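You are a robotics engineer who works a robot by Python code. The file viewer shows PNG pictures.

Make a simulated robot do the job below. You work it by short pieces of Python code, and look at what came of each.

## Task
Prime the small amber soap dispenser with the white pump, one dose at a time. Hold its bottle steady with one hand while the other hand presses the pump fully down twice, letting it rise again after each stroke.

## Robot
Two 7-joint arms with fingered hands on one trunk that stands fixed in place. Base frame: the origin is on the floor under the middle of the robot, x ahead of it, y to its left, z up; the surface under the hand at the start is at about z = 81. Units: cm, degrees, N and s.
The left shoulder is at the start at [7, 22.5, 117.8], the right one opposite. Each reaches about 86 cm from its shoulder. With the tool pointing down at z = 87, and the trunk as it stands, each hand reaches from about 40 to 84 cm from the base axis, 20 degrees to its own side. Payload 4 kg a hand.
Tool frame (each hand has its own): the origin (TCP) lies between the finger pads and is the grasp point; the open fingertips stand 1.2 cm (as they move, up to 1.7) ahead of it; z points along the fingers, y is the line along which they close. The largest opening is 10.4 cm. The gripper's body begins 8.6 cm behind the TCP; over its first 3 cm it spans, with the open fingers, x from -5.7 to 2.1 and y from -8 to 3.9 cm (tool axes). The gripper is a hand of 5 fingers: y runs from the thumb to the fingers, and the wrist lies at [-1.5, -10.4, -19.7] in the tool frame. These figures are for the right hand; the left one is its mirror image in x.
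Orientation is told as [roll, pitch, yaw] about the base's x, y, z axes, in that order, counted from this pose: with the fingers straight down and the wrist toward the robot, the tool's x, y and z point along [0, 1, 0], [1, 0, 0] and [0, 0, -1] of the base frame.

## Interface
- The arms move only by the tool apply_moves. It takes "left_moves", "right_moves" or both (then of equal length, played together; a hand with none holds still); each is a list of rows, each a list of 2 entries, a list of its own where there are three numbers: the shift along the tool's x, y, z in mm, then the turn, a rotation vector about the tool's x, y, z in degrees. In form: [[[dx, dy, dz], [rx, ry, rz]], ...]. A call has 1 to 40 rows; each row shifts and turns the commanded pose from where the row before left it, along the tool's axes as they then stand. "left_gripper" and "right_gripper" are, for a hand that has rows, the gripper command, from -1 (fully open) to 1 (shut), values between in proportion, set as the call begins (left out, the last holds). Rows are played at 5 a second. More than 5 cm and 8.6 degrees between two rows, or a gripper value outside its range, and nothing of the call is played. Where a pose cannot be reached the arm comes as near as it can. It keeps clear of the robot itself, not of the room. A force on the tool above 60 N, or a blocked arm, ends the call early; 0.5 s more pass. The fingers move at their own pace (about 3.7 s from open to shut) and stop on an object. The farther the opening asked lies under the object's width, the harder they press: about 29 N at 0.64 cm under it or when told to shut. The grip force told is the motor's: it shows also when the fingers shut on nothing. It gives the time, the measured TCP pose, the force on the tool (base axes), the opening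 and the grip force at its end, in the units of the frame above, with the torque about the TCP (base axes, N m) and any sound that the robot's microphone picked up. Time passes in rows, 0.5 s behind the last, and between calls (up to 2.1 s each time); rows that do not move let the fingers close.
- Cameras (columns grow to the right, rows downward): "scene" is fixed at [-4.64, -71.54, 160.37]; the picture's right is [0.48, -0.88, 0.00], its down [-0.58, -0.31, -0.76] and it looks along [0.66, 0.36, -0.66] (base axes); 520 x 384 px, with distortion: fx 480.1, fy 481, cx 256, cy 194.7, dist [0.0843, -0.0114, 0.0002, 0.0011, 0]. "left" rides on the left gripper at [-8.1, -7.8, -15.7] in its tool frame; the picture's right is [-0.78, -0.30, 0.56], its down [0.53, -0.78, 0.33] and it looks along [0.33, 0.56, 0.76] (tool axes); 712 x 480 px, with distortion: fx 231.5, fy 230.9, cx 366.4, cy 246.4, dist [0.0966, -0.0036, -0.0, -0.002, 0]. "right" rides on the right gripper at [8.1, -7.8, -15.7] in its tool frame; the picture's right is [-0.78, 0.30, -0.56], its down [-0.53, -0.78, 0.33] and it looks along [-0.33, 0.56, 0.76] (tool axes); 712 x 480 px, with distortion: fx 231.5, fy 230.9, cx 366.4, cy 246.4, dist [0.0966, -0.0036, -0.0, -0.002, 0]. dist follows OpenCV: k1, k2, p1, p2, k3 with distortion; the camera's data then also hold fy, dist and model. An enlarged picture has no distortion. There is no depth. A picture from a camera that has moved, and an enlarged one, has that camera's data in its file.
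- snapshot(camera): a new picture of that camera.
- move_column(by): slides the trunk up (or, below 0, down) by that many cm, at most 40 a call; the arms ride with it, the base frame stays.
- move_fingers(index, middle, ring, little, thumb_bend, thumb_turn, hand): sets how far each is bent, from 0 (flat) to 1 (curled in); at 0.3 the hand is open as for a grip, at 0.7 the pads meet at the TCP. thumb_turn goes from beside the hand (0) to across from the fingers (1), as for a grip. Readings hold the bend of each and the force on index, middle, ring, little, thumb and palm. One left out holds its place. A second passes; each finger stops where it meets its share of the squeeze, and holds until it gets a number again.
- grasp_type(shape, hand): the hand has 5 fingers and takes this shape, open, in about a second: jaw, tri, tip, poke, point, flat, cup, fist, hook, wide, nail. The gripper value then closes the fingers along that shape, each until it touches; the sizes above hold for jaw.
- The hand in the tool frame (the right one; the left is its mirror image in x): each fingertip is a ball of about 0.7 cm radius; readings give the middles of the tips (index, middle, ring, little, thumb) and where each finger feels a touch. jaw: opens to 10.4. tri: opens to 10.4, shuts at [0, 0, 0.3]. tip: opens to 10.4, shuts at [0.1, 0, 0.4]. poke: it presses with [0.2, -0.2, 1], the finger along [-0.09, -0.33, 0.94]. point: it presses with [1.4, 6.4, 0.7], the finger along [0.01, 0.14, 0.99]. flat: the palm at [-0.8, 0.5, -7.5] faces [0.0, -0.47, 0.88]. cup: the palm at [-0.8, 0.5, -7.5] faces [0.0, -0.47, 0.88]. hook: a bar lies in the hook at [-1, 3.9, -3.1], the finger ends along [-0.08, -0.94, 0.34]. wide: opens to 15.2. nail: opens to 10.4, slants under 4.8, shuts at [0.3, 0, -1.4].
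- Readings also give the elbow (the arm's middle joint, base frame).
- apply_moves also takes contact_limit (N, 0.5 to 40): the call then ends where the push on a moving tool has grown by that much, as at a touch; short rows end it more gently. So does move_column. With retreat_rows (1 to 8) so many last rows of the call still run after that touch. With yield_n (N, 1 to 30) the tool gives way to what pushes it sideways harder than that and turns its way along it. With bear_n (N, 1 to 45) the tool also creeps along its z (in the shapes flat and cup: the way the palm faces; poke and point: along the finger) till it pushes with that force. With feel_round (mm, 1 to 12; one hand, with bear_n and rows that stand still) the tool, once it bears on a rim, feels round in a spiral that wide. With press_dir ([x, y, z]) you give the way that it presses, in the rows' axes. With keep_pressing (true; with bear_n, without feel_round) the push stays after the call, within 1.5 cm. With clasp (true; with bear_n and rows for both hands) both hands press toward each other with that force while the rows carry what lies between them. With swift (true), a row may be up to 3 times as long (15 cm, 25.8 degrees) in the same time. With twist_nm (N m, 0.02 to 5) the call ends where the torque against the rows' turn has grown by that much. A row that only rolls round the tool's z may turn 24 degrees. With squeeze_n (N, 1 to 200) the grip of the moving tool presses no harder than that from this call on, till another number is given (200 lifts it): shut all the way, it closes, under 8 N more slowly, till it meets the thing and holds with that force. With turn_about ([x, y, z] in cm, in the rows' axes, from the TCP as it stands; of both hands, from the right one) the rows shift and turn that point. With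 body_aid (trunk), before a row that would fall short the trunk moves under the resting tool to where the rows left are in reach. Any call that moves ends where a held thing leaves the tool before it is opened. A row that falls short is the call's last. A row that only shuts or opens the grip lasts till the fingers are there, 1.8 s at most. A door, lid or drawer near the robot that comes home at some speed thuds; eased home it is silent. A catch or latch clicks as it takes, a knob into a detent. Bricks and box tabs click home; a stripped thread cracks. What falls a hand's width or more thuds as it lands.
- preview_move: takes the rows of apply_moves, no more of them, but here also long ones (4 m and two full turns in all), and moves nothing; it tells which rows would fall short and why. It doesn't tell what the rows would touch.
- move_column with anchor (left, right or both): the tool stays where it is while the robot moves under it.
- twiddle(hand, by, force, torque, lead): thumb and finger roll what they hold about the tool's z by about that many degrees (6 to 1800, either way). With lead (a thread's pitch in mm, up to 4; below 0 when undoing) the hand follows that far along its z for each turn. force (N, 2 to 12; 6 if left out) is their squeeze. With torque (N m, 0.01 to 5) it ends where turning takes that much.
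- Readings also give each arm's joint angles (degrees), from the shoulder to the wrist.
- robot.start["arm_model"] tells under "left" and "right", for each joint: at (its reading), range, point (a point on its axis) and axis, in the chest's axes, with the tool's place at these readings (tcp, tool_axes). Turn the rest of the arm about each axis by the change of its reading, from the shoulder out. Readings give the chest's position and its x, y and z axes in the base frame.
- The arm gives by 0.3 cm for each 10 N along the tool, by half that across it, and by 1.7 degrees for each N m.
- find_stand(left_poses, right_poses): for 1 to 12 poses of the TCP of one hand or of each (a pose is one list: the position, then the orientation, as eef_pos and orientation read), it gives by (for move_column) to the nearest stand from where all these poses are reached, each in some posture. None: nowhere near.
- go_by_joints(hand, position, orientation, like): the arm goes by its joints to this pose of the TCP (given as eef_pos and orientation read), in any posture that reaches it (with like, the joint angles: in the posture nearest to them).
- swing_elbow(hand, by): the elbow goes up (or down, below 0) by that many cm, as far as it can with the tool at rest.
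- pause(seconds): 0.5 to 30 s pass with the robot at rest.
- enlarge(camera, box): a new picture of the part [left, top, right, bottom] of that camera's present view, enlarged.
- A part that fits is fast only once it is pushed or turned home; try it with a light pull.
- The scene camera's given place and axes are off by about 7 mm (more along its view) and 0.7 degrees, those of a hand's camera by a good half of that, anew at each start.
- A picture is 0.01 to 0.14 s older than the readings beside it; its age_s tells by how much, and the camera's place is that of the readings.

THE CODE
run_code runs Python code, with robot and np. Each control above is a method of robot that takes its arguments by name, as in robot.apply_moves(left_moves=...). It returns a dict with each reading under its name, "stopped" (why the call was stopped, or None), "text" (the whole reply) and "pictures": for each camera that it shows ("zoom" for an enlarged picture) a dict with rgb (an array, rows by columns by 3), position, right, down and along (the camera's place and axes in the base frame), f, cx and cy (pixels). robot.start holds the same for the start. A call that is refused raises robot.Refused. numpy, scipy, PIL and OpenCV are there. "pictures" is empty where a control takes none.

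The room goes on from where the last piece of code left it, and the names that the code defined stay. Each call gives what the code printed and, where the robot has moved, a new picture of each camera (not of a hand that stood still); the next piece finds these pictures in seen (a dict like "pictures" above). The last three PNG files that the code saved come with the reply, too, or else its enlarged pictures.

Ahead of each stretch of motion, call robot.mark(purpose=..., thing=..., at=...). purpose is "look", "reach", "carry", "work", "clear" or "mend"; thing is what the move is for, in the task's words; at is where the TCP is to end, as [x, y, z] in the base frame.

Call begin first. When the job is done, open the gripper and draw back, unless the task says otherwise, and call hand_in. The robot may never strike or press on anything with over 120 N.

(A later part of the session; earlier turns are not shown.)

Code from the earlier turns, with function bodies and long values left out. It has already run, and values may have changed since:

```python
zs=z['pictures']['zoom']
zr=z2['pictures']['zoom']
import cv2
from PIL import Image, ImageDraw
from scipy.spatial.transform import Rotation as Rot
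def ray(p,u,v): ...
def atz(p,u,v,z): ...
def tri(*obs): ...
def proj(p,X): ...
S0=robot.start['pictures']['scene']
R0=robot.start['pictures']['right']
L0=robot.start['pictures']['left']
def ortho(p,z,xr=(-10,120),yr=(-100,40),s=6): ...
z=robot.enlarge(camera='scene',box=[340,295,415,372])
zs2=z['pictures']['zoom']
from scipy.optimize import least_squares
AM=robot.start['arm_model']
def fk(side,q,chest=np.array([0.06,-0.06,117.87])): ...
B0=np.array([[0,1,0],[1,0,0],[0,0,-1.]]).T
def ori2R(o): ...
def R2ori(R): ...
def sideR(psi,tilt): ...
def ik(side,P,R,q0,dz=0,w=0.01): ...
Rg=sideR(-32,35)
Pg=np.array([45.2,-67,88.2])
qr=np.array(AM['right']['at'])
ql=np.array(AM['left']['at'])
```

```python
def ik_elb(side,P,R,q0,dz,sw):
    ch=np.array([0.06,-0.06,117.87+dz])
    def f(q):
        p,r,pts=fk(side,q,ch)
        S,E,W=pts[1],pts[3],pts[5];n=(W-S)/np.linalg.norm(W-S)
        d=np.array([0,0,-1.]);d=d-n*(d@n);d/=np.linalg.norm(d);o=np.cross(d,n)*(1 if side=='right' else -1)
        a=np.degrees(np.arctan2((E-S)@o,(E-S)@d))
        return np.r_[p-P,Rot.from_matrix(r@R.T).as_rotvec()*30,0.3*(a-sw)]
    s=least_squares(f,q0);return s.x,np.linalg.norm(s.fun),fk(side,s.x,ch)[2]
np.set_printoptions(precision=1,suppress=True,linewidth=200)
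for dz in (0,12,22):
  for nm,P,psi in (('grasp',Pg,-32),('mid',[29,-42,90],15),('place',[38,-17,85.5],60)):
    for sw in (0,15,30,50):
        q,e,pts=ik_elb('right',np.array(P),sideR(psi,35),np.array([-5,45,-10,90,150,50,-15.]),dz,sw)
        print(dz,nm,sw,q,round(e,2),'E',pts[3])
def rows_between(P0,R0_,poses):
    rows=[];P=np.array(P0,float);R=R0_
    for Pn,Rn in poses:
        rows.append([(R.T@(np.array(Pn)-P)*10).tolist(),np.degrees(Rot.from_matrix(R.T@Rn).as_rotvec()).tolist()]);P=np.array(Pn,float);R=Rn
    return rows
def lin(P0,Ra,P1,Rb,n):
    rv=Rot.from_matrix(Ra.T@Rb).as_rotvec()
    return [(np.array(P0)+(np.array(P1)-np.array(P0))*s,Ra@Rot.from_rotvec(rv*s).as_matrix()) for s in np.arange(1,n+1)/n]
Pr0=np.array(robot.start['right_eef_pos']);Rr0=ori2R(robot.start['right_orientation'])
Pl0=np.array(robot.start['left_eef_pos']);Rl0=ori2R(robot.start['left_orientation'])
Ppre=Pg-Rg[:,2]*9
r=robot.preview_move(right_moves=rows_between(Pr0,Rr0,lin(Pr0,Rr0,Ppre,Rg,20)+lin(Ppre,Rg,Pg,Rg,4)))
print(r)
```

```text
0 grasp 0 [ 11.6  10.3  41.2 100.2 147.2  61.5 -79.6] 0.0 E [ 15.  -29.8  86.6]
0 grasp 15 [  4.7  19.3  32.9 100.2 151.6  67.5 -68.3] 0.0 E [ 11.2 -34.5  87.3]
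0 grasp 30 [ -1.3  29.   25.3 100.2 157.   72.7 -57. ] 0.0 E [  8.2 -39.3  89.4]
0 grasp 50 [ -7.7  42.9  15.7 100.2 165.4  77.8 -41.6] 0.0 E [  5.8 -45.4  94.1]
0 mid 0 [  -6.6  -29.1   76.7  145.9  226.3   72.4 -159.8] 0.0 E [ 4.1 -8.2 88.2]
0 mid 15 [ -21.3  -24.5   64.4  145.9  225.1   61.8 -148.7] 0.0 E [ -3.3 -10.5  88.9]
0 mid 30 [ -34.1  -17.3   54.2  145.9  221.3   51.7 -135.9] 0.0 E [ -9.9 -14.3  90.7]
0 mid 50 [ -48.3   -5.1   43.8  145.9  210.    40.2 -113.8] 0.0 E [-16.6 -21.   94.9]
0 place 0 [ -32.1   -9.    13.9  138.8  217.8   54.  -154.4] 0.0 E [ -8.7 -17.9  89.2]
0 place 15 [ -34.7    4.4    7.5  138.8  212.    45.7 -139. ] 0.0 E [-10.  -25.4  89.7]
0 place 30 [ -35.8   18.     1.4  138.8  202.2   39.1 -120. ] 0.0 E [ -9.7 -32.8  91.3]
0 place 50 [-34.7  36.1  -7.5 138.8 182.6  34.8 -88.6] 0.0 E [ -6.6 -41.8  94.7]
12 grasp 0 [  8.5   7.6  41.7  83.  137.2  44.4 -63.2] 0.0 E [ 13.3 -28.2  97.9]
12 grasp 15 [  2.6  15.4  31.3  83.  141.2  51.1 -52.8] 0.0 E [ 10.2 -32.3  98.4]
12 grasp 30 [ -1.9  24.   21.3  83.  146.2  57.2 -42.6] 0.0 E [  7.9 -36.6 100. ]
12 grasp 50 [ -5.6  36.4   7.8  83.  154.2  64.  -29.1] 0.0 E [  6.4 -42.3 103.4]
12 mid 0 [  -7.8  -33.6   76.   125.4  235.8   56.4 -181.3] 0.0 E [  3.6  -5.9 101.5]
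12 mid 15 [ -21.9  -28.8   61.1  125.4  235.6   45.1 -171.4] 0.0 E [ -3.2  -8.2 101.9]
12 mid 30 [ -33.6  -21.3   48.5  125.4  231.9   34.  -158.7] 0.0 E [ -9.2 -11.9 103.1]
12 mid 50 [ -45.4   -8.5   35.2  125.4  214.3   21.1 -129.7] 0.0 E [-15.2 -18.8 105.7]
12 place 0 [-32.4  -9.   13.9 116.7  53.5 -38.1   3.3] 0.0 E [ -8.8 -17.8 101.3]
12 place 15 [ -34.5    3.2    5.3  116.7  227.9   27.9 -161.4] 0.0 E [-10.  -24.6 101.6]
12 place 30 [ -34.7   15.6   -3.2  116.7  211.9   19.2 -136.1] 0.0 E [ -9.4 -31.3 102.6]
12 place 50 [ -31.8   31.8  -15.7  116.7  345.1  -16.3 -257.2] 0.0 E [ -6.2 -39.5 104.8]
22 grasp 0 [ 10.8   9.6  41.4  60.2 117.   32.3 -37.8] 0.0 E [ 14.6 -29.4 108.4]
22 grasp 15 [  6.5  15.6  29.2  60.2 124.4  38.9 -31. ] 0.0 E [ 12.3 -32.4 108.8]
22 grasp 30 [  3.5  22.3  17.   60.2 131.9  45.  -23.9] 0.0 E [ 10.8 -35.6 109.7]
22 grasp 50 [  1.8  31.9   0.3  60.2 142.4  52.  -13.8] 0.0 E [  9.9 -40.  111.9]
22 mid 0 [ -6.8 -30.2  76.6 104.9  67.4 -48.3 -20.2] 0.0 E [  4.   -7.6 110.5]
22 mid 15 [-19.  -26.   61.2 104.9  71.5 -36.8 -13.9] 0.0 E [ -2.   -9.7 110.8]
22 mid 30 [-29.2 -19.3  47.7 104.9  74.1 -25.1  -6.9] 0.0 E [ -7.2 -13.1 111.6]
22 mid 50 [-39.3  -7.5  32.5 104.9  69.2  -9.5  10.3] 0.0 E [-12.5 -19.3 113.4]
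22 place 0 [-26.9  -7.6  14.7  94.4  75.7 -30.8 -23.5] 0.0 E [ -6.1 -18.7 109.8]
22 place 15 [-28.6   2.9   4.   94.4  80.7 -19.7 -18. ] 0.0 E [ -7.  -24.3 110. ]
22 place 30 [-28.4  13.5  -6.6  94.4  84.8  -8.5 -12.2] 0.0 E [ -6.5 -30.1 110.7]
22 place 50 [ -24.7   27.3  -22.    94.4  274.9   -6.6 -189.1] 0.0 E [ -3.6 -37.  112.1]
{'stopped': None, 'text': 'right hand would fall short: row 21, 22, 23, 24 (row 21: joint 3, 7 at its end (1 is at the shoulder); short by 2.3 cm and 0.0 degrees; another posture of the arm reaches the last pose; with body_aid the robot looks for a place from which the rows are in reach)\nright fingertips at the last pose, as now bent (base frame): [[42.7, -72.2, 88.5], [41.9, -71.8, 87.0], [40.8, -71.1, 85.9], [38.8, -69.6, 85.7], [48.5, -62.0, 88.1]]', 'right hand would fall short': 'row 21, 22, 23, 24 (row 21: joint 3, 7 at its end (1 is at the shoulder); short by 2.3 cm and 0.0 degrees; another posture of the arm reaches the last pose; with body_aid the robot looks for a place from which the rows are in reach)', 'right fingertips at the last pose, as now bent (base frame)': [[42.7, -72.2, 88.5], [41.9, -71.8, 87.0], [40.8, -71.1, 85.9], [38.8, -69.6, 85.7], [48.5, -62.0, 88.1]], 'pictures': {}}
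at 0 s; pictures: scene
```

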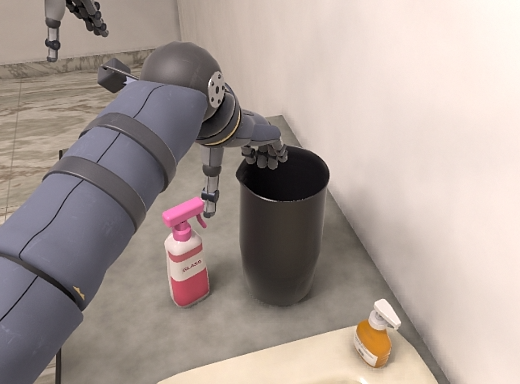

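```python
def ik_az(side,P,R,q0,dz,j2):
    ch=np.array([0.06,-0.06,117.87+dz])
    def f(q):
        p,r,pts=fk(side,q,ch)
        return np.r_[p-P,Rot.from_matrix(r@R.T).as_rotvec()*30,0.3*(q[1]-j2)]
    s=least_squares(f,q0);return s.x,np.linalg.norm(s.fun),fk(side,s.x,ch)[2]
path=[([45.2,-67,88.2],-32),([42,-63,92],-22),([37,-57,92],-5),([32,-50,92],15),([29,-42,91],40),([28,-34,89],60),([29,-25,85.5],75)]
for dz in (0,10,20):
  for j2 in (25,40,55,70):
    q=np.array([-5,j2,-10,90,150,50,-15.]);print('dz',dz,'j2',j2)
    for P,psi in path:
        q,e,pts=ik_az('right',np.array(P),sideR(psi,35),q,dz,j2)
        print('   ',psi,q,round(e,1),'E',pts[3],'W',pts[5])
```

```text
.7 105.2] W [ 10.4 -43.5  99.1]
    75 [ -55.4   25.    27.8  134.4  267.2   38.6 -172.7] 0.0 E [-16.3 -37.3  99.7] W [ 14.5 -38.7  95.6]
dz 0 j2 40
    -32 [ -6.5  40.   17.7 100.2 163.5  76.9 -44.8] 0.0 E [  6.1 -44.2  92.9] W [ 36.3 -49.1  98.3]
    -22 [-20.1  40.   27.7 116.5 172.   75.4 -51.7] 0.0 E [  0.2 -44.5  94.1] W [ 30.1 -46.9 102.1]
    -5 [-47.8  40.   39.1 129.7 180.6  58.2 -49.3] 0.0 E [-10.1 -44.7 100.3] W [ 21.  -45.1 102.1]
    15 [-79.   40.   47.9 136.4 173.2  31.5 -36. ] 0.0 E [-16.6 -44.9 112. ] W [ 12.9 -44.3 102.1]
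    40 [-91.5  40.   48.4 135.3 128.4   5.8  -0.6] 0.0 E [-17.3 -44.9 117.2] W [  9.3 -44.9 101.1]
    60 [-83.2  40.   41.4 134.7 129.6 -10.5 -15.3] 0.0 E [-17.  -44.8 113.5] W [ 10.4 -43.5  99.1]
    75 [-64.   40.   24.1 134.4  93.7 -21.    6.9] 0.0 E [-14.4 -44.4 105.4] W [ 14.5 -38.7  95.6]
dz 0 j2 55
    -32 [-11.5  55.    7.5 100.2 173.1  80.2 -28.5] 0.0 E [  5.3 -49.7  99.2] W [ 36.3 -49.1  98.3]
    -22 [-30.9  55.   24.2 116.5 177.6  77.  -33.7] 0.0 E [ -0.8 -50.  101.3] W [ 30.1 -46.9 102.1]
    -5 [-66.7  55.   42.4 129.7 176.2  58.8 -25. ] 0.0 E [ -8.8 -50.3 109.5] W [ 21.  -45.1 102.1]
    15 [-107.6   55.    57.5  136.4  147.5   40.5    5.4] 0.0 E [-10.  -50.5 122.2] W [ 12.9 -44.3 102.1]
    40 [-120.5   55.    58.   135.3  102.2   30.2   35.2] 0.0 E [ -8.6 -50.5 125.9] W [  9.3 -44.9 101.1]
    60 [-104.5   55.    46.9  134.8   66.5   15.8   53.9] 0.0 E [-10.5 -50.4 121. ] W [ 10.4 -43.5  99.1]
    75 [-73.7  55.   23.1 134.4 126.5  -4.3 -20.2] 0.0 E [-10. -50. 111.] W [ 14.5 -38.7  95.6]
dz 0 j2 70
    -32 [-12.   70.   -5.6 100.2 182.9  80.8 -12.4] 0.0 E [  6.6 -53.5 106.3] W [ 36.3 -49.1  98.3]
    -22 [-46.2  70.   26.6 116.5 183.3  76.9 -15.7] 0.0 E [  0.7 -53.9 109.4] W [ 30.1 -46.9 102.1]
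    -5 [-112.6   70.    70.1  129.7  171.6   61.7    5.4] 0.0 E [ -2.  -54.2 120.9] W [ 21.  -45.1 102.1]
    15 [-160.4   65.9   90.   135.9  137.3   61.3   34.5] 1.6 E [  3.1 -53.5 128.9] W [ 13.  -43.8 101.1]
    40 [-173.2   65.8   90.   134.5  105.4   60.2   43.4] 1.6 E [  5.7 -53.4 129.5] W [  9.2 -44.6 100. ]
    60 [-169.9   69.2   90.   134.6   89.8   49.1   40.8] 0.3 E [  5.3 -54.1 127.6] W [ 10.4 -43.5  98.9]
    75 [-89.4  70.   28.8 134.4  81.9  14.4  30. ] 0.0 E [ -3.3 -53.9 116. ] W [ 14.5 -38.7  95.6]
dz 10 j2 25
    -32 [ -2.4  25.   21.7  86.4 148.5  60.  -45. ] 0.0 E [  7.6 -37.2  98.2] W [ 36.3 -49.1  98.3]
    -22 [-15.7  25.   26.  104.5 158.8  59.1 -53.7] 0.0 E [  0.8 -37.3  99. ] W [ 30.1 -46.9 102.1]
    -5 [-36.5  25.   29.8 116.8 168.6  44.2 -56.7] 0.0 E [ -9.1 -37.4 103.2] W [ 21.  -45.1 102.1]
    15 [-55.9  25.   32.4 122.7 177.6  22.1 -63.5] 0.0 E [-16.4 -37.5 110. ] W [ 12.9 -44.3 102.1]
    40 [-63.   25.   32.7 121.1  91.9 -11.6  14.5] 0.0 E [-18.4 -37.5 113. ] W [  9.3 -44.9 101.1]
    60 [-59.3  25.   27.9 119.4 108.4 -25.9 -13.2] 0.0 E [-17.4 -37.3 111.3] W [ 10.4 -43.5  99.1]
    75 [-49.5  25.   15.6 117.   97.9 -32.3 -14.7] 0.0 E [-14.3 -37.  107.1] W [ 14.5 -38.7  95.6]
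dz 10 j2 40
    -32 [ -6.9  40.    6.5  86.4 157.9  67.4 -28.6] 0.0 E [  6.  -43.9 102.7] W [ 36.3 -49.1  98.3]
    -22 [-22.5  40.   16.2 104.5 162.5  64.8 -35.5] 0.0 E [ -0.7 -44.2 104.1] W [ 30.1 -46.9 102.1]
    -5 [-45.3  40.   23.1 116.8 162.1  48.8 -33.1] 0.0 E [ -9.3 -44.4 109.2] W [ 21.  -45.1 102.1]
    15 [-66.   40.   27.2 122.7 148.   27.8 -21.5] 0.0 E [-14.8 -44.5 116.2] W [ 12.9 -44.3 102.1]
    40 [-73.2  40.   27.2 121.1  83.7   6.9  31.7] 0.0 E [-16.1 -44.5 119.1] W [  9.3 -44.9 101.1]
    60 [-67.5  40.   21.5 119.4 -29.2  11.8 132. ] 0.0 E [-15.2 -44.3 116.7] W [ 10.4 -43.5  99.1]
    75 [-53.   40.    7.  117.  -62.2  16.8 153.5] 0.0 E [-11.8 -43.9 111.2] W [ 14.5 -38.7  95.6]
dz 10 j2 55
    -32 [ -6.   55.  -11.2  86.5 168.4  72.  -12.4] 0.0 E [  7.  -49.4 108.5] W [ 36.3 -49.1  98.3]
    -22 [-27.   55.    6.6 104.5 167.5  69.  -18.5] 0.0 E [  0.3 -49.7 110.3] W [ 30.1 -46.9 102.1]
    -5 [-53.7  55.   18.3 116.8 158.8  54.5 -12.7] 0.0 E [ -6.7 -49.9 115.4] W [ 21.  -45.1 102.1]
    15 [-76.8  55.   25.  122.7 135.3  39.    3.7] 0.0 E [-10.3 -50.1 122. ] W [ 12.9 -44.3 102.1]
    40 [-84.   55.   24.6 121.1  93.9  24.5  30.4] 0.0 E [-10.9 -50.1 124.2] W [  9.3 -44.9 101.1]
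    60 [-75.1  55.   16.8 119.4  51.4  15.9  58.6] 0.0 E [-10.3 -49.9 121.3] W [ 10.4 -43.5  99.1]
    75 [-53.9  55.   -2.5 117.   14.3   9.   84.5] 0.0 E [ -7.1 -49.5 115.1] W [ 14.5 -38.7  95.6]
dz 10 j2 70
    -32 [ 11.6  70.  -46.2  86.5 181.2  73.7   6.4] 0.0 E [ 10.9 -53.1 115.8] W [ 36.3 -49.1  98.3]
    -22 [-27.2  70.   -5.8 104.5 173.3  71.7  -1.8] 0.0 E [  3.6 -53.5 116.8] W [ 30.1 -46.9 102.1]
    -5 [-63.8  70.   16.6 116.7 158.2  60.7   5.6] 0.0 E [ -1.8 -53.7 121.4] W [ 21.  -45.1 102.1]
    15 [-93.4  70.   29.4 122.6 131.8  51.9  20.8] 0.0 E [ -3.4 -53.9 126.8] W [ 12.9 -44.3 102.1]
    40 [-100.    70.    28.4  121.1   99.6   42.    34.1] 0.0 E [ -3.5 -53.9 128. ] W [  9.3 -44.9 101.1]
    60 [-84.3  70.   14.8 119.4  76.9  30.8  40.5] 0.0 E [ -3.5 -53.7 124.9] W [ 10.4 -43.5  99.1]
    75 [-48.   70.  -18.3 117.   69.8  20.8  36.7] 0.0 E [ -0.5 -53.3 118.5] W [ 14.5 -38.7  95.6]
dz 20 j2 25
    -32 [  1.   25.   14.   65.7 137.9  49.3 -25.8] 0.0 E [  9.5 -36.9 108.2] W [ 36.3 -49.1  98.3]
    -22 [-14.5  25.   17.5  87.3 146.8  48.2 -35.8] 0.0 E [  1.4 -37.  108.7] W [ 30.1 -46.9 102.1]
    -5 [-32.7  25.   19.3  99.2 148.7  33.6 -36.5] 0.0 E [ -7.4 -37.1 111.9] W [ 21.  -45.1 102.1]
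    15 [-47.8  25.   20.5 104.7 138.7  13.5 -29.6] 0.0 E [-13.6 -37.1 116.6] W [ 12.9 -44.3 102.1]
    40 [-52.6  25.   20.7 102.7 143.5 -11.4 -44.8] 0.0 E [-15.3 -37.1 118.4] W [  9.3 -44.9 101.1]
    60 [-49.   25.   16.5 100.  127.6 -26.2 -40.9] 0.0 E [-14.1 -37.  117. ] W [ 10.4 -43.5  99.1]
    75 [-40.   25.    5.2  95.8 117.4 -30.7 -41.3] 0.0 E [-10.6 -36.7 113.8] W [ 14.5 -38.7  95.6]
dz 20 j2 40
    -32 [  0.4  40.  -10.3  65.7 152.3  58.5  -9.6] 0.0 E [  9.2 -43.5 112.4] W [ 36.3 -49.1  98.3]
    -22 [-17.6  40.    2.2  87.3 152.2  56.4 -18.2] 0.0 E [  1.3 -43.8 113.2] W [ 30.1 -46.9 102.1]
    -5 [-36.9  40.    7.4  99.2 144.2  42.8 -14.4] 0.0 E [ -6.5 -44.  116.6] W [ 21.  -45.1 102.1]
    15 [-52.7  40.   10.1 104.7 121.1  26.6   1.5] 0.0 E [-11.7 -44.  121.1] W [ 12.9 -44.3 102.1]
    40 [-57.4  40.    9.9 102.7  53.2  14.4  56.3] 0.0 E [-13.  -44.  122.7] W [  9.3 -44.9 101.1]
    60 [-52.3  40.    4.4 100.   -3.8  18.1 100.7] 0.0 E [-11.7 -43.9 120.9] W [ 10.4 -43.5  99.1]
    75 [-39.3  40.   -9.8  95.8 -23.9  19.5 111.2] 0.0 E [ -7.6 -43.5 116.9] W [ 14.5 -38.7  95.6]
dz 20 j2 55
    -32 [ 12.6  55.  -47.3  65.7 170.3  64.4   9.9] 0.0 E [ 12.7 -48.7 118.5] W [ 36.3 -49.1  98.3]
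    -22 [-14.8  55.  -16.9  87.3 159.6  63.1  -1.2] 0.0 E [  3.9 -49.2 118.6] W [ 30.1 -46.9 102.1]
    -5 [-37.2  55.   -6.2  99.2 145.   52.1   3.2] 0.0 E [ -2.9 -49.5 121.5] W [ 21.  -45.1 102.1]
    15 [-54.4  55.   -1.3 104.7 120.2  40.4  16.2] 0.0 E [ -7.2 -49.6 125.2] W [ 12.9 -44.3 102.1]
    40 [-58.9  55.   -2.  102.7  80.8  29.3  39.6] 0.0 E [ -8.2 -49.5 126.4] W [  9.3 -44.9 101.1]
    60 [-51.2  55.  -10.  100.   47.7  24.4  59.3] 0.0 E [ -6.7 -49.4 124.3] W [ 10.4 -43.5  99.1]
    75 [-31.   55.  -31.5  95.8  37.1  21.6  61.9] 0.0 E [ -1.7 -49.  120. ] W [ 14.5 -38.7  95.6]
dz 20 j2 70
    -32 [ 36.5  63.3 -90.   70.  185.3  64.7  25.9] 2.4 E [ 16.9 -51.1 124.5] W [ 35.4 -49.5  99.6]
    -22 [  54.5   70.  -118.7   87.3  180.3   69.4   36.6] 0.0 E [ 17.  -53.  129.6] W [ 30.1 -46.9 102.1]
    -5 [  69.1   70.  -150.    99.2  162.7   74.3   50.7] 0.0 E [ 17.9 -53.2 131.9] W [ 21.  -45.1 102.1]
    15 [  66.9   70.  -160.7  104.7  140.3   81.1   53.5] 0.0 E [ 17.3 -53.3 131.5] W [ 12.9 -44.3 102.1]
    40 [  59.1   70.  -158.7  102.7  116.    79.2   48.4] 0.0 E [ 16.4 -53.3 130.1] W [  9.3 -44.9 101.1]
    60 [  47.1   70.  -142.5  100.    98.5   67.8   41.6] 0.0 E [ 15.1 -53.1 128.3] W [ 10.4 -43.5  99.1]
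    75 [ 10.1  67.5 -90.   96.7  78.9  41.8  37.6] 0.9 E [  9.6 -52.3 123.6] W [ 14.5 -38.9  96. ]
at 0 s; pictures: none, as the robot has not moved
```

```python
HS=np.array([[0.6,5.9,0.3,.8],[-2.8,6,0,.8],[-4.3,5.7,-1.9,.8],[0,-6,0.2,.8],[0,-5.5,-4,1.2],[0,-5,-9,2],[1,6,-5,1.4],[-4.8,5.5,-5.5,1.2],[0,3,-9,2.4],[-3.5,3,-9,2.4],[-1.5,-2,-11,4.2],[-1.5,-6.5,-14.5,4.3],[-1.5,-10.4,-19.7,4],[8.5,-8.5,-16.6,2.3]])
def spheres(side,q,dz):
    p,R,pts=fk(side,q,np.array([0.06,-0.06,117.87+dz]));H=HS.copy()
    if side=='left':H[:,0]*=-1
    S=np.c_[H[:,:3]@R.T+p,H[:,3]]
    F=[np.r_[pts[3]+(pts[5]-pts[3])*s,4.8] for s in np.linspace(0,0.85,6)]
    return np.r_[S,F]
def cyl(S,c,r,top):
    d=np.linalg.norm(S[:,:2]-c,axis=1)-r;h=S[:,2]-top
    return (np.where((d>0)&(h>0),np.hypot(d,h),np.maximum(d,h))-S[:,3]).min()
def clear(S):
    return np.array([cyl(S,[51.5,-46],7.7,112.5),cyl(S,[41.3,-33],4.8,108),cyl(S,[25,-87],8,103),((125-(S[:,0]-S[:,1]))/1.414-S[:,3]).min(),(S[:,2]-S[:,3]-83.7).min()])
DZ=21
Ppre=Pg-Rg[:,2]*9
qpre,e,pts=ik_az('right',Ppre,Rg,np.array([-5,28,10,80,145,50,-25.]),DZ,28);print(qpre,Ppre)
qg,e,pts=ik_az('right',Pg,Rg,qpre,DZ,28);print(qg,clear(spheres('right',qg,DZ)))
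qa=qr.copy()
for d in np.linspace(0,DZ,8): qa,e,pts=ik('right',Pr0,Rr0,qa,d)
for nm,q0 in (('free',qr),('anch',qa)):
    print(nm,q0)
    for s in np.linspace(0,1,11):
        q=q0+(qpre-q0)*s;print('  ',fk('right',q,np.array([0.06,-0.06,117.87+DZ]))[0],clear(spheres('right',q,DZ)))
Pp=np.array([29,-26,85.5]);Rp=sideR(70,35)
for yaw in (-50,-70,-90):
    q=ql.copy()
    for P,R in lin(Pl0+[0,0,DZ],Rl0,Pp+[0,0,9],ori2R([0,-19,yaw]),10): q,e,pts=ik('left',P,R,q,DZ)
    print(yaw,q,round(e,2),pts[3],pts[5])
print(robot.find_stand(right_poses=[list(Pg)+list(R2ori(Rg)),[29,-42,91]+list(R2ori(sideR(40,35))),list(Pp)+list(R2ori(Rp))],left_poses=[[29,-26,94.5,0,-19,-70]])['text'])
```

```text
[-16.7  28.   12.6  90.4 146.2  61.9 -25.7] [ 38.9 -63.1  93.4]
[  1.2  28.    8.3  63.  139.5  50.4 -20.3] [ 3.   7.5 12.5  6.4  1.3]
free [ 42.3 125.9 -23.9 114.4 119.1 -62.5   7.7]
   [ 36.7 -46.2 140.3] [26.7 32.2 48.9 21.3 55.5]
   [ 43.9 -42.  139.9] [26.  30.2 51.4 19.4 54. ]
   [ 49.7 -38.4 140.2] [24.4 28.9 49.  17.7 53.1]
   [ 54.5 -36.6 140.7] [24.  28.7 43.9 15.4 52.7]
   [ 58.4 -37.4 140.7] [23.5 29.1 39.  12.1 48.9]
   [ 61.4 -40.7 139.1] [20.1 26.2 35.   8.2 43.4]
   [ 62.8 -46.1 134.8] [14.1 20.4 32.   4.2 37.8]
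   [ 62.  -52.5 127.5] [ 7.8 14.9 30.2  0.9 32.7]
   [ 58.1 -58.5 117.3] [ 0.6  9.9 27.   0.8 28.2]
   [ 50.4 -62.4 105.3] [ 1.7  7.  18.   4.4 17.8]
   [ 38.9 -63.1  93.4] [ 6.3  7.8 12.7 13.5  6.4]
anch [ 38.9 120.8 -57.1 128.   86.9 -29.8  22.3]
   [ 36.7 -46.3 119.3] [ 5.8 12.7 36.  21.3 34.5]
   [ 43.2 -40.6 120. ] [ 7.3 10.8 41.5 20.6 34.3]
   [ 48.7 -35.7 121.7] [ 7.7 10.6 41.7 20.2 34.9]
   [ 53.4 -32.6 124.1] [ 9.5 12.3 39.5 19.  36.4]
   [ 57.3 -32.1 126.5] [11.7 15.4 36.5 16.7 38.1]
   [ 60.3 -34.6 127.7] [10.6 15.4 33.6 13.4 38.6]
   [ 61.9 -40.  126.5] [ 7.3 12.  31.7  9.3 34.8]
   [ 61.3 -47.1 122.2] [ 3.1  8.4 31.1  5.3 30.5]
   [ 57.7 -54.5 114.6] [-2.3  5.4 28.6  3.9 25.9]
   [ 50.3 -60.4 104.5] [-0.2  4.9 19.4  6.  17.1]
   [ 38.9 -63.1  93.4] [ 6.3  7.8 12.7 13.5  6.4]
-50 [  52.8  -10.8 -118.    92.3   -7.5  -63.5   90. ] 0.01 [ 32.   14.5 118.7] [ 19.7 -12.5 109.8]
-70 [  49.9   -2.4 -109.1   92.4   -1.3  -40.    64.2] 0.01 [ 31.8  19.2 117.2] [ 24.8 -10.2 109.8]
-90 [  56.    -2.  -109.7   86.7   29.4  -19.2   30.5] 0.01 [ 34.   19.4 119.9] [ 30.5  -9.7 109.8]
by: 0.0
at 0 s; pictures: scene
```

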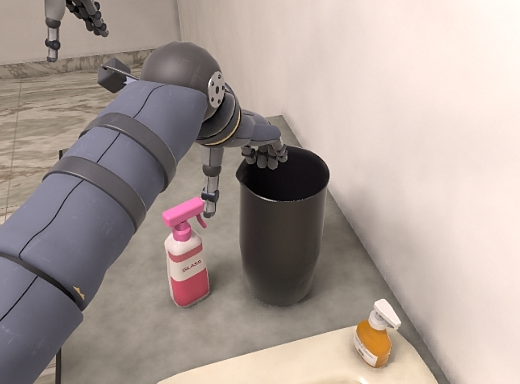

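```python
robot.mark(purpose='reach',thing='amber soap dispenser bottle',at=[45.2,-67,88.2])
r=robot.move_column(by=22,anchor='both');print(r['text']);last=r
```

```text
time_s: 3.7
left_eef_pos: [51.94, -5.93, 122.9]
left_orientation: [0.0, 0.1, 0.0]
left_wrist_force: [-0.1, 0.4, 0.6]
left_torque: [0.02, -0.01, 0.0]
left_width: 10.36
left_grasp_force: 0.0
left_shape: jaw
left_bend: [0.3, 0.3, 0.3, 0.3, 0.3, 0.97]
left_finger forces: [0.1, 0.0, 0.0, 0.0, 0.1, 0.0]
left_fingertips: [[-0.64, 5.78, 0.31], [1.15, 5.91, 0.43], [2.7, 5.99, 0.01], [4.29, 5.71, -1.9], [0.01, -5.96, 0.22]]
left_joint angles: [79.1, 8.1, -73.0, 100.5, 43.7, -103.2, 79.3]
left_elbow: [39.53, 25.51, 133.64]
right_eef_pos: [36.49, -46.33, 119.2]
right_orientation: [0.0, 0.1, 0.0]
right_wrist_force: [0.2, -0.7, -1.1]
right_torque: [-0.01, -0.02, 0.0]
right_width: 10.35
right_grasp_force: 0.1
right_shape: jaw
right_bend: [0.3, 0.3, 0.3, 0.3, 0.3, 0.97]
right_finger forces: [0.1, 0.1, 0.1, 0.0, 0.0, 0.1]
right_fingertips: [[0.54, 5.78, 0.28], [-1.06, 5.92, 0.39], [-2.86, 5.99, 0.02], [-4.26, 5.7, -1.94], [0.02, -5.91, 0.19]]
right_joint angles: [38.2, 120.4, -58.0, 128.0, 84.7, -28.4, 23.8]
right_elbow: [-1.35, -51.57, 151.78]
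trunk travel left (down, up): [-89.3, 4.7]
chest position: [0.13, -0.06, 139.51]
chest axes: [[1.0, 0.0, -0.0001], [0.0, 1.0, 0.0002], [0.0001, -0.0002, 1.0]]
at 4 s; pictures: scene
```

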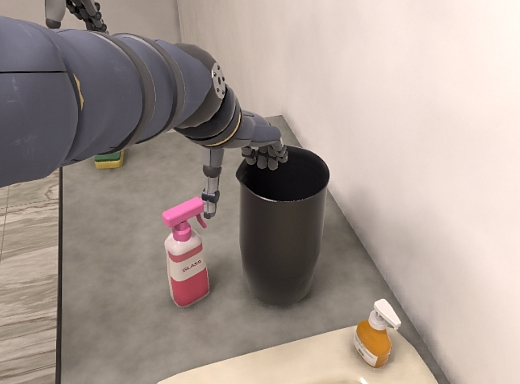

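```python
DZ=21.64;CH=np.array([0.06,-0.06,117.87+DZ])
qr=np.array(last['right_joint angles']);ql=np.array(last['left_joint angles'])
Pr0=np.array(last['right_eef_pos']);Pl0=np.array(last['left_eef_pos'])
def sim(side,q,poses,verb=False):
    cl=[];em=0
    for P,R in poses:
        q,e,pts=ik(side,P,R,q,DZ);c=clear(spheres(side,q,DZ));cl.append(c);em=max(em,e)
        if verb:print(P,q,round(e,2),c)
    return q,round(em,2),np.min(cl,0)
print(sim('right',qr,lin(Pr0,Rr0,Ppre,Rg,16)+lin(Ppre,Rg,Pg,Rg,3),True))
for T,psi,tl in (([34,-60,97.4],-32,35),([30,-58,100],-32,35),([32,-62,97],-32,35),([33,-59,101],-25,45),([34,-61,101],-32,50)):
  for j2 in (28,38):
    qt,e,pts=ik_az('right',np.array(T),sideR(psi,tl),qpre,DZ,j2)
    cl=np.min([clear(spheres('right',qr+(qt-qr)*s,DZ)) for s in np.linspace(0,1,25)],0)
    mx=max(fk('right',qr+(qt-qr)*s,CH)[0][0] for s in np.linspace(0,1,25))
    print(T,psi,tl,qt,cl,round(mx),sim('right',qt,lin(T,sideR(psi,tl),Pg,Rg,6)))
```

```text
[ 36.6 -47.4 117.6] [ 43.7 119.6 -66.7 128.6  70.5 -25.5  39.2] 0.03 [ 4.5 12.9 33.9 20.6 32.5]
[ 36.8 -48.4 116. ] [ 53.2 117.8 -77.8 128.8  54.8 -25.9  55.1] 0.03 [ 3.5 13.5 31.6 20.  30.6]
[ 37.  -49.5 114.4] [ 63.7 116.8 -89.9 128.7  40.2 -27.6  69.8] 0.03 [ 2.8 12.8 29.3 19.6 28.7]
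[ 37.1 -50.5 112.7] [  74.2  116.3 -102.   128.2   27.   -30.    83.3] 0.02 [ 3.  12.2 27.1 19.1 26.8]
[ 37.3 -51.6 111.1] [  84.   116.4 -113.5  127.3   15.4  -33.    95.6] 0.02 [ 4.1 11.9 24.9 18.5 25. ]
[ 37.4 -52.6 109.5] [  93.2  116.7 -124.4  125.9    5.6  -36.5  106.6] 0.02 [ 5.5 11.8 22.7 17.9 23.3]
[ 37.6 -53.7 107.9] [ 101.9  117.3 -134.6  124.1   -2.5  -40.5  116.4] 0.01 [ 6.9 12.  20.7 17.4 21.6]
[ 37.7 -54.7 106.3] [ 110.8  118.5 -144.2  121.8   -8.7  -44.6  124.5] 0.01 [ 8.4 12.2 18.8 16.6 19.9]
[ 37.9 -55.8 104.7] [ 101.8  108.  -146.   119.2  -17.4  -52.7  149.8] 0.04 [ 7.7 12.6 17.2 15.9 18.4]
[ 38.  -56.8 103.1] [  93.3   98.2 -146.   116.1  -18.8  -61.3  168.7] 0.02 [ 7.  12.3 16.  15.4 16.8]
[ 38.2 -57.9 101.4] [  94.7   97.2 -146.   115.   -12.7  -63.3  171. ] 2.22 [ 6.9 13.1 14.9 14.7 17. ]
[ 38.3 -58.9  99.8] [  97.7   98.2 -146.   113.9   -6.4  -63.3  171. ] 4.76 [ 7.2 14.5 13.8 14.  17.5]
[ 38.5 -60.   98.2] [ 100.8   99.7 -146.   112.5   -0.6  -62.7  171. ] 7.23 [ 7.8 15.3 12.6 13.6 17.6]
[ 38.6 -61.   96.6] [ 103.9  101.7 -146.   110.9    4.8  -62.   171. ] 9.62 [ 8.9 16.2 11.4 13.3 17.1]
[ 38.8 -62.   95. ] [ 107.2  104.2 -146.   109.2    9.8  -61.2  171. ] 11.93 [10.2 17.3 10.  13.3 16.6]
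[ 38.9 -63.1  93.4] [ 110.7  107.5 -146.   107.7   13.9  -60.7  171. ] 14.13 [11.8 18.6  8.1 13.6 16. ]
[ 41.  -64.4  91.6] [ 107.9   99.3 -146.   101.1   21.   -56.8  171. ] 15.62 [11.4 18.4  7.4 10.9 15.1]
[ 43.1 -65.7  89.9] [ -4.8  40.4  -8.8  71.8 -27.5 -61.3 171. ] 0.12 [ 3.7  7.7 12.3  8.7  3. ]
[ 45.2 -67.   88.2] [  1.9  37.1  -8.7  61.3 -31.5 -55.6 171. ] 0.01 [ 3.   8.  12.5  6.4  1.3]
(array([  1.9,  37.1,  -8.7,  61.3, -31.5, -55.6, 171. ]), np.float64(15.62), array([2.8, 7.7, 7.4, 6.4, 1.3]))
[34, -60, 97.4] -32 35 [-28.8  28.   14.7 106.2 148.   68.5 -25.3] [-5.   4.9 13.8 10.3 10.5] 58 (array([  1.6,  29.7,   4.6,  61.2, 140.5,  51. , -17. ]), np.float64(0.01), array([ 3. ,  7.5, 12.3,  6.4,  1.3]))
[34, -60, 97.4] -32 35 [-31.2  38.    7.6 106.2 152.3  73.9 -15.4] [-4.6  4.7 13.8 10.7 10.5] 57 (array([  1.6,  34.9,  -4.6,  61.2, 146. ,  54.3, -11.4]), np.float64(0.01), array([ 3. ,  7.6, 12.3,  6.4,  1.3]))
[30, -58, 100] -32 35 [-38.4  28.   16.7 116.6 148.7  72.1 -23.7] [-2.6  4.9 15.  14.7 13.1] 55 (array([  1.5,  30.6,   3.1,  61.2, 141.4,  51.6, -16.1]), np.float64(0.01), array([ 3. ,  7.6, 12.2,  6.4,  1.3]))
[30, -58, 100] -32 35 [-41.4  38.   11.3 116.6 152.2  77.5 -13.9] [-2.6  4.5 15.  15.1 13.1] 54 (array([  1.6,  35.2,  -5.1,  61.2, 146.4,  54.5, -11.1]), np.float64(0.01), array([ 3. ,  7.7, 12.2,  6.4,  1.3]))
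[32, -62, 97] -32 35 [-32.   28.   18.2 105.  149.1  64.3 -24.7] [-3.2  5.8 11.4  9.9 10.1] 58 (array([  1.6,  29.1,   5.7,  61.2, 139.8,  50.5, -17.7]), np.float64(0.01), array([ 3. ,  7.5, 11.2,  6.4,  1.3]))
[32, -62, 97] -32 35 [-35.2  38.   11.3 105.  152.8  69.7 -14.3] [-4.3  5.3 11.4 10.5 10.1] 57 (array([  1.5,  34.3,  -3.5,  61.2, 145.4,  53.9, -12.1]), np.float64(0.01), array([ 3. ,  7.8, 11.2,  6.4,  1.3]))
[33, -59, 101] -25 45 [-32.6  28.   23.8 116.9 163.   71.5 -47.2] [-2.   8.3 14.4 11.6 14.5] 57 (array([  2.1,  26.1,  10.7,  61.3, 136.7,  48.4, -20.8]), np.float64(0.01), array([ 3. ,  7.3, 12.3,  6.4,  1.3]))
[33, -59, 101] -25 45 [-37.3  38.   19.  116.9 165.9  74.6 -35.7] [-3.4  7.5 14.4 12.3 14.5] 56 (array([  1.4,  31.5,   1.6,  61.2, 142.3,  52.1, -15.1]), np.float64(0.01), array([ 3. ,  7.7, 12.3,  6.4,  1.3]))
[34, -61, 101] -32 50 [-23.   28.   24.3 112.3 164.4  81.4 -53.1] [-0.3  9.9 12.8  8.  14.7] 59 (array([  2.2,  25.8,  11.3,  61.3, 136.3,  48.2, -21.1]), np.float64(0.01), array([ 3. ,  7.3, 12. ,  6.4,  1.3]))
[34, -61, 101] -32 50 [-27.8  38.   19.  112.3 170.   83.9 -41.9] [-1.9  9.7 12.8  8.5 14.7] 58 (array([  1.8,  27.9,   7.6,  61.3, 138.6,  49.8, -18.9]), np.float64(0.01), array([ 3. ,  7.4, 12. ,  6.4,  1.3]))
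at 4 s; pictures: none, as the robot has not moved
```

```python
def ikf(side,P,R,q,it=4,lam=0.02):
    rg=np.array(AM[side]['range']);q=q.copy()
    for k in range(it):
        p,r,_=fk(side,q,CH);e=np.r_[(P-p)/100,Rot.from_matrix(R@r.T).as_rotvec()*0.3]
        J=jac(side,q)
        dq=J.T@np.linalg.solve(J@J.T+lam**2*np.eye(6),e);q=q+np.degrees(dq)
    return q
def jac(side,q):
    m=AM[side];R=np.eye(3);t=np.zeros(3);pts=[];ax=[]
    for i in range(7):
        p=np.array(m['point'][i]);a=np.array(m['axis'][i]);a=a/np.linalg.norm(a)
        pts.append(R@p+t);ax.append(R@a)
        Ri=cv2.Rodrigues(a*np.radians(q[i]-m['at'][i]))[0];t=R@(p-Ri@p)+t;R=R@Ri
    T=R@np.array(m['tcp'])+t;ax=np.array(ax)
    return np.r_[np.cross(ax,T-np.array(pts)).T/100,ax.T*0.3]
def swing(side,q,by):
    P,R,pts=fk(side,q,CH);z0=pts[3][2]
    for d in np.linspace(0,by,8):
        def f(x):
            p,r,pts=fk(side,x,CH);return np.r_[p-P,Rot.from_matrix(r@R.T).as_rotvec()*30,pts[3][2]-z0-d]
        q=least_squares(f,q).x
    return q
def reach(a,b,c,n=22):
    out=[];Cp=(Pr0+Ppre)/2+np.array([-4,-2,0])
    for s in np.arange(1,n+1)/n:
        u=s+a*s*(1-s);P=(1-u)**2*Pr0+2*u*(1-u)*Cp+u*u*Ppre
        v=s+b*s*(1-s);w=s+c*s*(1-s)
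        out.append((P,sideR(90-122*v,90-55*w)))
    return out
for by in (0,-10,-20,-28):
    q0=swing('right',qr,by);print('by',by,q0)
    for a in (0,0.6):
      for b in (-0.6,0,0.6):
        for c in (0,0.9):
            q=q0.copy();Q=[q]
            for P,R in reach(a,b,c,44)+lin(Ppre,Rg,Pg,Rg,6): q=ikf('right',P,R,q);Q.append(q)
            Q=np.array(Q);i=np.abs(Q[:,5]).argmin()
            print('  ',a,b,c,q,'min6',Q[i,4:],'cl',np.min([clear(spheres('right',x,DZ)) for x in Q[::3]],0)[:3])
```

```text
by 0 [ 38.2 120.4 -58.  128.   84.7 -28.4  23.8]
   0 -0.6 0 [ 187.   165.7 -148.4   61.2  -56.1  -38.1  146.5] min6 [84.1 -4.9 43.2] cl [ 2.9  6.7 12.1]
   0 -0.6 0.9 [ 182.   142.5 -189.4   61.2  148.9   55.7   -8.6] min6 [148.2   1.1 -14.1] cl [ 2.9  7.7 12.1]
   0 0 0 [ 184.3  136.3 -202.4   61.2  -23.8  -59.   178.7] min6 [ 62.4 -23.6  61. ] cl [ 3.4  7.7 12.3]
   0 0 0.9 [ 188.7  168.2 -143.5   61.2  -59.   -35.4  143.7] min6 [ 73.3 -10.3  57.5] cl [ 3.4  6.4 12.3]
   0 0.6 0 [  51.2   55.  -119.3   61.2   15.5  -61.5  217.8] min6 [ 80.5 -27.9  31.1] cl [ 3.7  7.7 12.3]
   0 0.6 0.9 [ 182.5  140.4 -193.6   61.2  -28.7  -56.9  173.9] min6 [ 66.6 -23.6  60.4] cl [ 3.7  7.7 12.3]
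   0.6 -0.6 0 [ 35.8  57.3 -90.8  61.2 185.   63.2  27.4] min6 [111.5  -0.3  16.5] cl [ 2.6  7.7 10.8]
   0.6 -0.6 0.9 [ 181.8  152.  -172.5   61.2  138.6   49.8  -18.8] min6 [161.5   1.1 -30.9] cl [ 2.6  7.7 10.4]
   0.6 0 0 [ 182.1  141.9 -190.7   61.2  -30.3  -56.1  172.2] min6 [ 57.  -20.   64.7] cl [ 3.1  7.7 11.8]
   0.6 0 0.9 [ 196.4  175.7 -125.7   61.2  -69.   -25.2  133.9] min6 [82.9 -4.  47. ] cl [ 3.1  5.5 11.7]
   0.6 0.6 0 [  53.1   54.3 -123.1   61.2   17.   -61.1  219.3] min6 [ 75.3 -26.8  38.2] cl [ 3.6  7.7 12.3]
   0.6 0.6 0.9 [ 181.5  147.2 -180.8   61.2  -36.2  -53.   166.3] min6 [ 60.3 -20.7  66.2] cl [ 3.7  7.7 12.3]
by -10 [ 78.  113.7 -83.1 128.   79.7 -48.2  19.4]
   0 -0.6 0 [ 190.6  170.5 -138.6   61.2  -61.9  -32.6  140.9] min6 [ 63.3 -17.1  60.2] cl [ 2.9  6.1 12.1]
   0 -0.6 0.9 [ 184.5  136.  -203.    61.2  156.5   59.    -1. ] min6 [125.5   1.7   9.1] cl [ 2.9  7.7 12.1]
   0 0 0 [ 181.8  152.3 -171.9   61.2  -41.7  -49.6  160.9] min6 [ 47.5 -33.8  77.4] cl [ 3.4  7.7 12.3]
   0 0 0.9 [ 193.5  173.4 -131.9   61.2  -65.6  -28.8  137.2] min6 [ 59.1 -20.6  68.5] cl [ 3.4  5.8 12.3]
   0 0.6 0 [  62.8   48.4 -145.7   61.2   26.7  -57.8  229. ] min6 [ 59.3 -45.7  58.3] cl [ 3.7  7.5 12.3]
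   0 0.6 0.9 [ 182.2  154.1 -168.9   61.2  -43.6  -48.3  159. ] min6 [ 51.6 -35.4  76.8] cl [ 3.7  7.7 12.3]
   0.6 -0.6 0 [ 195.8  175.3 -127.    61.2  -68.3  -25.9  134.5] min6 [75.5 -8.4 48.3] cl [ 2.6  5.5 10.8]
   0.6 -0.6 0.9 [ 181.9  142.9 -188.8   61.2  148.5   55.6   -8.9] min6 [139.8   1.3  -8.7] cl [ 2.6  7.7 10.4]
   0.6 0 0 [ 183.   157.3 -163.4   61.2  -47.   -45.8  155.6] min6 [ 45.2 -27.6  77.4] cl [ 3.1  7.5 11.8]
   0.6 0 0.9 [ 200.5  178.2 -117.5   61.2  -73.4  -20.4  129.6] min6 [ 66.6 -13.9  59.3] cl [ 3.1  4.7 11.7]
   0.6 0.6 0 [  63.5   47.7 -147.7   61.2   27.7  -57.4  230. ] min6 [ 47.5 -40.8  74.1] cl [ 3.6  7.4 12.3]
   0.6 0.6 0.9 [ 184.   160.1 -158.7   61.2  -49.9  -43.5  152.7] min6 [ 45.4 -30.2  81.4] cl [ 3.7  7.2 12.3]
by -20 [ 121.2  116.3 -112.4  128.    74.3  -66.9   14.4]
   0 -0.6 0 [ 209.5  181.4 -100.6   61.4  -81.1  -10.4  120.5] min6 [-81.1 -10.4 120.5] cl [ 2.9  3.6 12.1]
   0 -0.6 0.9 [219.4 181.6 -82.7  61.2 -55.    0.2  77.2] min6 [-55.    0.2  77.2] cl [ 2.9  2.3 12.1]
   0 0 0 [ 194.2  174.  -130.4   61.2  -66.5  -27.9  136.3] min6 [-66.5 -27.9 136.3] cl [ 3.4  5.7 12.3]
   0 0 0.9 [218.  181.8 -85.2  61.5 -76.9  -1.3 101.5] min6 [-76.9  -1.3 101.5] cl [ 3.4  3.  12.3]
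   0 0.6 0 [ 184.1  160.2 -158.4   61.2  -50.1  -43.3  152.6] min6 [-50.1 -43.3 152.6] cl [ 3.7  7.2 12.3]
   0 0.6 0.9 [ 194.4  174.2 -129.8   61.2  -66.8  -27.6  136. ] min6 [-66.8 -27.6 136. ] cl [ 3.7  5.7 12.3]
   0.6 -0.6 0 [217.  181.9 -87.1  61.6 -79.2  -2.5 105.6] min6 [-79.2  -2.5 105.6] cl [ 2.6  3.1 10.8]
   0.6 -0.6 0.9 [219.4 181.6 -82.8  61.2 -48.9   0.2  71.1] min6 [-48.9   0.2  71.1] cl [ 2.6  2.1 10.4]
   0.6 0 0 [ 198.4  177.  -121.5   61.2  -71.2  -22.8  131.7] min6 [-71.2 -22.8 131.7] cl [ 3.1  5.1 11.8]
   0.6 0 0.9 [219.4 181.6 -82.7  61.3 -61.9   0.2  84. ] min6 [-61.9   0.2  84. ] cl [ 3.1  2.5 11.7]
   0.6 0.6 0 [ 186.3  164.6 -150.5   61.2  -54.9  -39.2  147.7] min6 [-54.9 -39.2 147.7] cl [ 3.6  6.8 12.3]
   0.6 0.6 0.9 [ 200.3  178.1 -117.8   61.2  -73.2  -20.6  129.8] min6 [-73.2 -20.6 129.8] cl [ 3.7  4.8 12.3]
by -28 [ 148.4  124.3 -127.1  128.    68.7  -82.7    8.9]
   0 -0.6 0 [219.4 181.6 -82.8  61.2 -46.7   0.2  68.9] min6 [-46.7   0.2  68.9] cl [ 2.9  2.  12.1]
   0 -0.6 0.9 [219.3 181.6 -82.9  61.2 -29.8   0.1  52.1] min6 [-29.8   0.1  52.1] cl [ 2.9  1.5 12.1]
   0 0 0 [218.8 181.7 -83.8  61.4 -73.9  -0.5  97.1] min6 [-73.9  -0.5  97.1] cl [ 3.4  2.9 12.3]
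   0 0 0.9 [219.4 181.6 -82.8  61.2 -40.3   0.1  62.6] min6 [-40.3   0.1  62.6] cl [ 3.4  1.8 12.3]
   0 0.6 0 [ 195.   174.7 -128.6   61.2  -67.4  -26.9  135.4] min6 [-67.4 -26.9 135.4] cl [ 3.7  5.6 12.3]
   0 0.6 0.9 [218.9 181.7 -83.6  61.4 -72.9  -0.4  95.9] min6 [-72.9  -0.4  95.9] cl [ 3.8  2.8 12.3]
   0.6 -0.6 0 [219.4 181.6 -82.8  61.2 -41.2   0.1  63.4] min6 [-41.2   0.1  63.4] cl [ 2.6  1.8 10.8]
   0.6 -0.6 0.9 [219.3 181.6 -82.9  61.2 -25.7   0.1  48. ] min6 [-25.7   0.1  48. ] cl [ 2.6  1.4 10.4]
   0.6 0 0 [219.4 181.6 -82.7  61.3 -60.6   0.2  82.8] min6 [-60.6   0.2  82.8] cl [ 3.1  2.4 11.8]
   0.6 0 0.9 [219.4 181.6 -82.8  61.2 -33.2   0.1  55.5] min6 [-33.2   0.1  55.5] cl [ 3.1  1.6 11.7]
   0.6 0.6 0 [ 200.1  178.  -118.2   61.2  -73.   -20.8  130. ] min6 [-73.  -20.8 130. ] cl [ 3.6  4.8 12.3]
   0.6 0.6 0.9 [219.4 181.6 -82.7  61.2 -56.6   0.2  78.8] min6 [-56.6   0.2  78.8] cl [ 3.7  2.3 12.3]
at 4 s; pictures: none, as the robot has not moved
```

```python
from scipy.optimize import minimize
import time
def cost(qt,verb=False):
    Q=[qr+(qt-qr)*s for s in np.linspace(0,1,11)]
    F=[fk('right',q,CH) for q in Q];P=np.array([f[0] for f in F])
    L=np.linalg.norm(np.diff(P,axis=0),axis=1).sum()+np.linalg.norm(P[-1]-Ppre)
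    Rs=[f[1] for f in F]+[Rg]
    A=sum(np.degrees(Rot.from_matrix(a.T@b).magnitude()) for a,b in zip(Rs[:-1],Rs[1:]))
    C=np.array([clear(spheres('right',q,DZ)) for q in Q[1:]])
    pen=(np.maximum(0,6.5-C)**2).sum()*3+max(0,qt[1]-48)**2+max(0,25-qt[5])**2+max(0,qt[4]-150)**2+max(0,-55-qt[0])**2+max(0,qt[3]-138)**2
    if verb:
        print(qt,L,A,R2ori(Rs[-2]))
        for p,c,f in zip(P[1:],C,F[1:]):print('   ',p,c,f[2][3])
    return L+0.15*A+pen
t=time.time();sols=[]
for x0 in ([-38,45,15,125,125,30,0.],[-10,48,-20,125,100,25,20.]):
    s=minimize(cost,x0,method='SLSQP',options=dict(maxiter=60));cost(s.x,True);sols.append(s.x)
    P,R,_=fk('right',s.x,CH);print(sim('right',s.x,lin(P,R,Ppre,Rg,8)+lin(Ppre,Rg,Pg,Rg,3)),time.time()-t)
```

```text
[-33.5  48.3  28.8  99.8   9.7  34.4 103.7] 80.88062535668456 192.44498329909914 [ 85.6 -38.6 -43.4]
    [ 42.8 -42.9 119.9] [ 7.2 11.8 39.7 19.6 34.3] [  2.2 -53.5 150.1]
    [ 47.8 -38.9 121. ] [ 6.7 10.4 43.  19.  34.6] [  5.3 -54.6 147.3]
    [ 51.5 -35.2 122.5] [ 7.5 11.  41.8 18.9 35.3] [  7.5 -55.3 143.8]
    [ 54.  -32.4 124.3] [ 9.6 12.5 39.7 18.8 36.5] [  8.8 -55.6 139.9]
    [ 55.4 -31.3 126.1] [11.6 14.4 37.1 18.4 37.8] [  9.1 -55.3 135.9]
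    [ 55.8 -31.9 127.5] [12.  15.6 34.8 17.5 38.9] [  8.4 -54.7 131.8]
    [ 55.2 -34.1 128. ] [10.2 15.6 32.8 16.2 37.7] [  6.7 -53.6 128.1]
    [ 53.5 -37.6 127.5] [ 8.2 14.6 30.7 15.  34.7] [  4.  -52.1 124.9]
    [ 50.6 -41.9 125.9] [ 7.4 13.6 27.4 14.3 31.8] [  0.7 -50.1 122.4]
    [ 46.2 -46.5 123.5] [ 6.5 12.1 23.6 14.4 29.1] [ -3.2 -47.8 120.8]
(array([ 27.1,  -0.8,  75.1,  61.5, -78.5, -13. , 122.2]), np.float64(0.07), array([ 1.1,  2.8, 12.3,  6.4,  1.3])) 2.523744583129883
[-31.9  48.1  16.4 113.5  16.7  26.1  57.8] 77.72560824545346 198.88901186042486 [ 53.2 -61.7 -20.6]
    [ 41.6 -42.3 118.8] [ 5.9 11.2 39.3 21.  33.4] [  2.1 -53.5 150.1]
    [ 45.5 -37.7 118.7] [ 6.6  8.3 42.9 21.7 32.5] [  5.2 -54.6 147.2]
    [ 48.4 -33.3 119. ] [ 6.7  7.8 41.8 23.  32.1] [  7.5 -55.3 143.7]
    [ 50.4 -29.5 119.7] [ 8.5  7.8 39.8 24.2 32.1] [  8.8 -55.6 139.8]
    [ 51.5 -26.9 120.8] [10.7  8.6 37.4 25.1 32.5] [  9.1 -55.3 135.6]
    [ 52.1 -25.9 121.9] [10.7  9.7 35.2 25.4 33. ] [  8.5 -54.6 131.6]
    [ 52.  -26.3 122.6] [ 9.4 10.1 33.9 25.1 33.3] [  6.8 -53.4 127.8]
    [ 51.3 -28.1 122.7] [ 8.1  9.6 33.3 24.4 33.2] [  4.3 -51.9 124.5]
    [ 49.8 -31.  122.1] [ 7.1  8.2 32.9 23.8 31. ] [  1.  -49.9 121.9]
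    [ 47.2 -34.5 120.7] [ 6.4  6.6 31.6 23.5 28.6] [ -2.8 -47.5 120.2]
(array([ 39.3,  -1.6,  97.1,  61.3, -19.5,   0.1,  41.9]), np.float64(0.02), array([-0.4,  0.3, 12.3,  6.4,  1.3])) 5.152867317199707
at 4 s; pictures: none, as the robot has not moved
```

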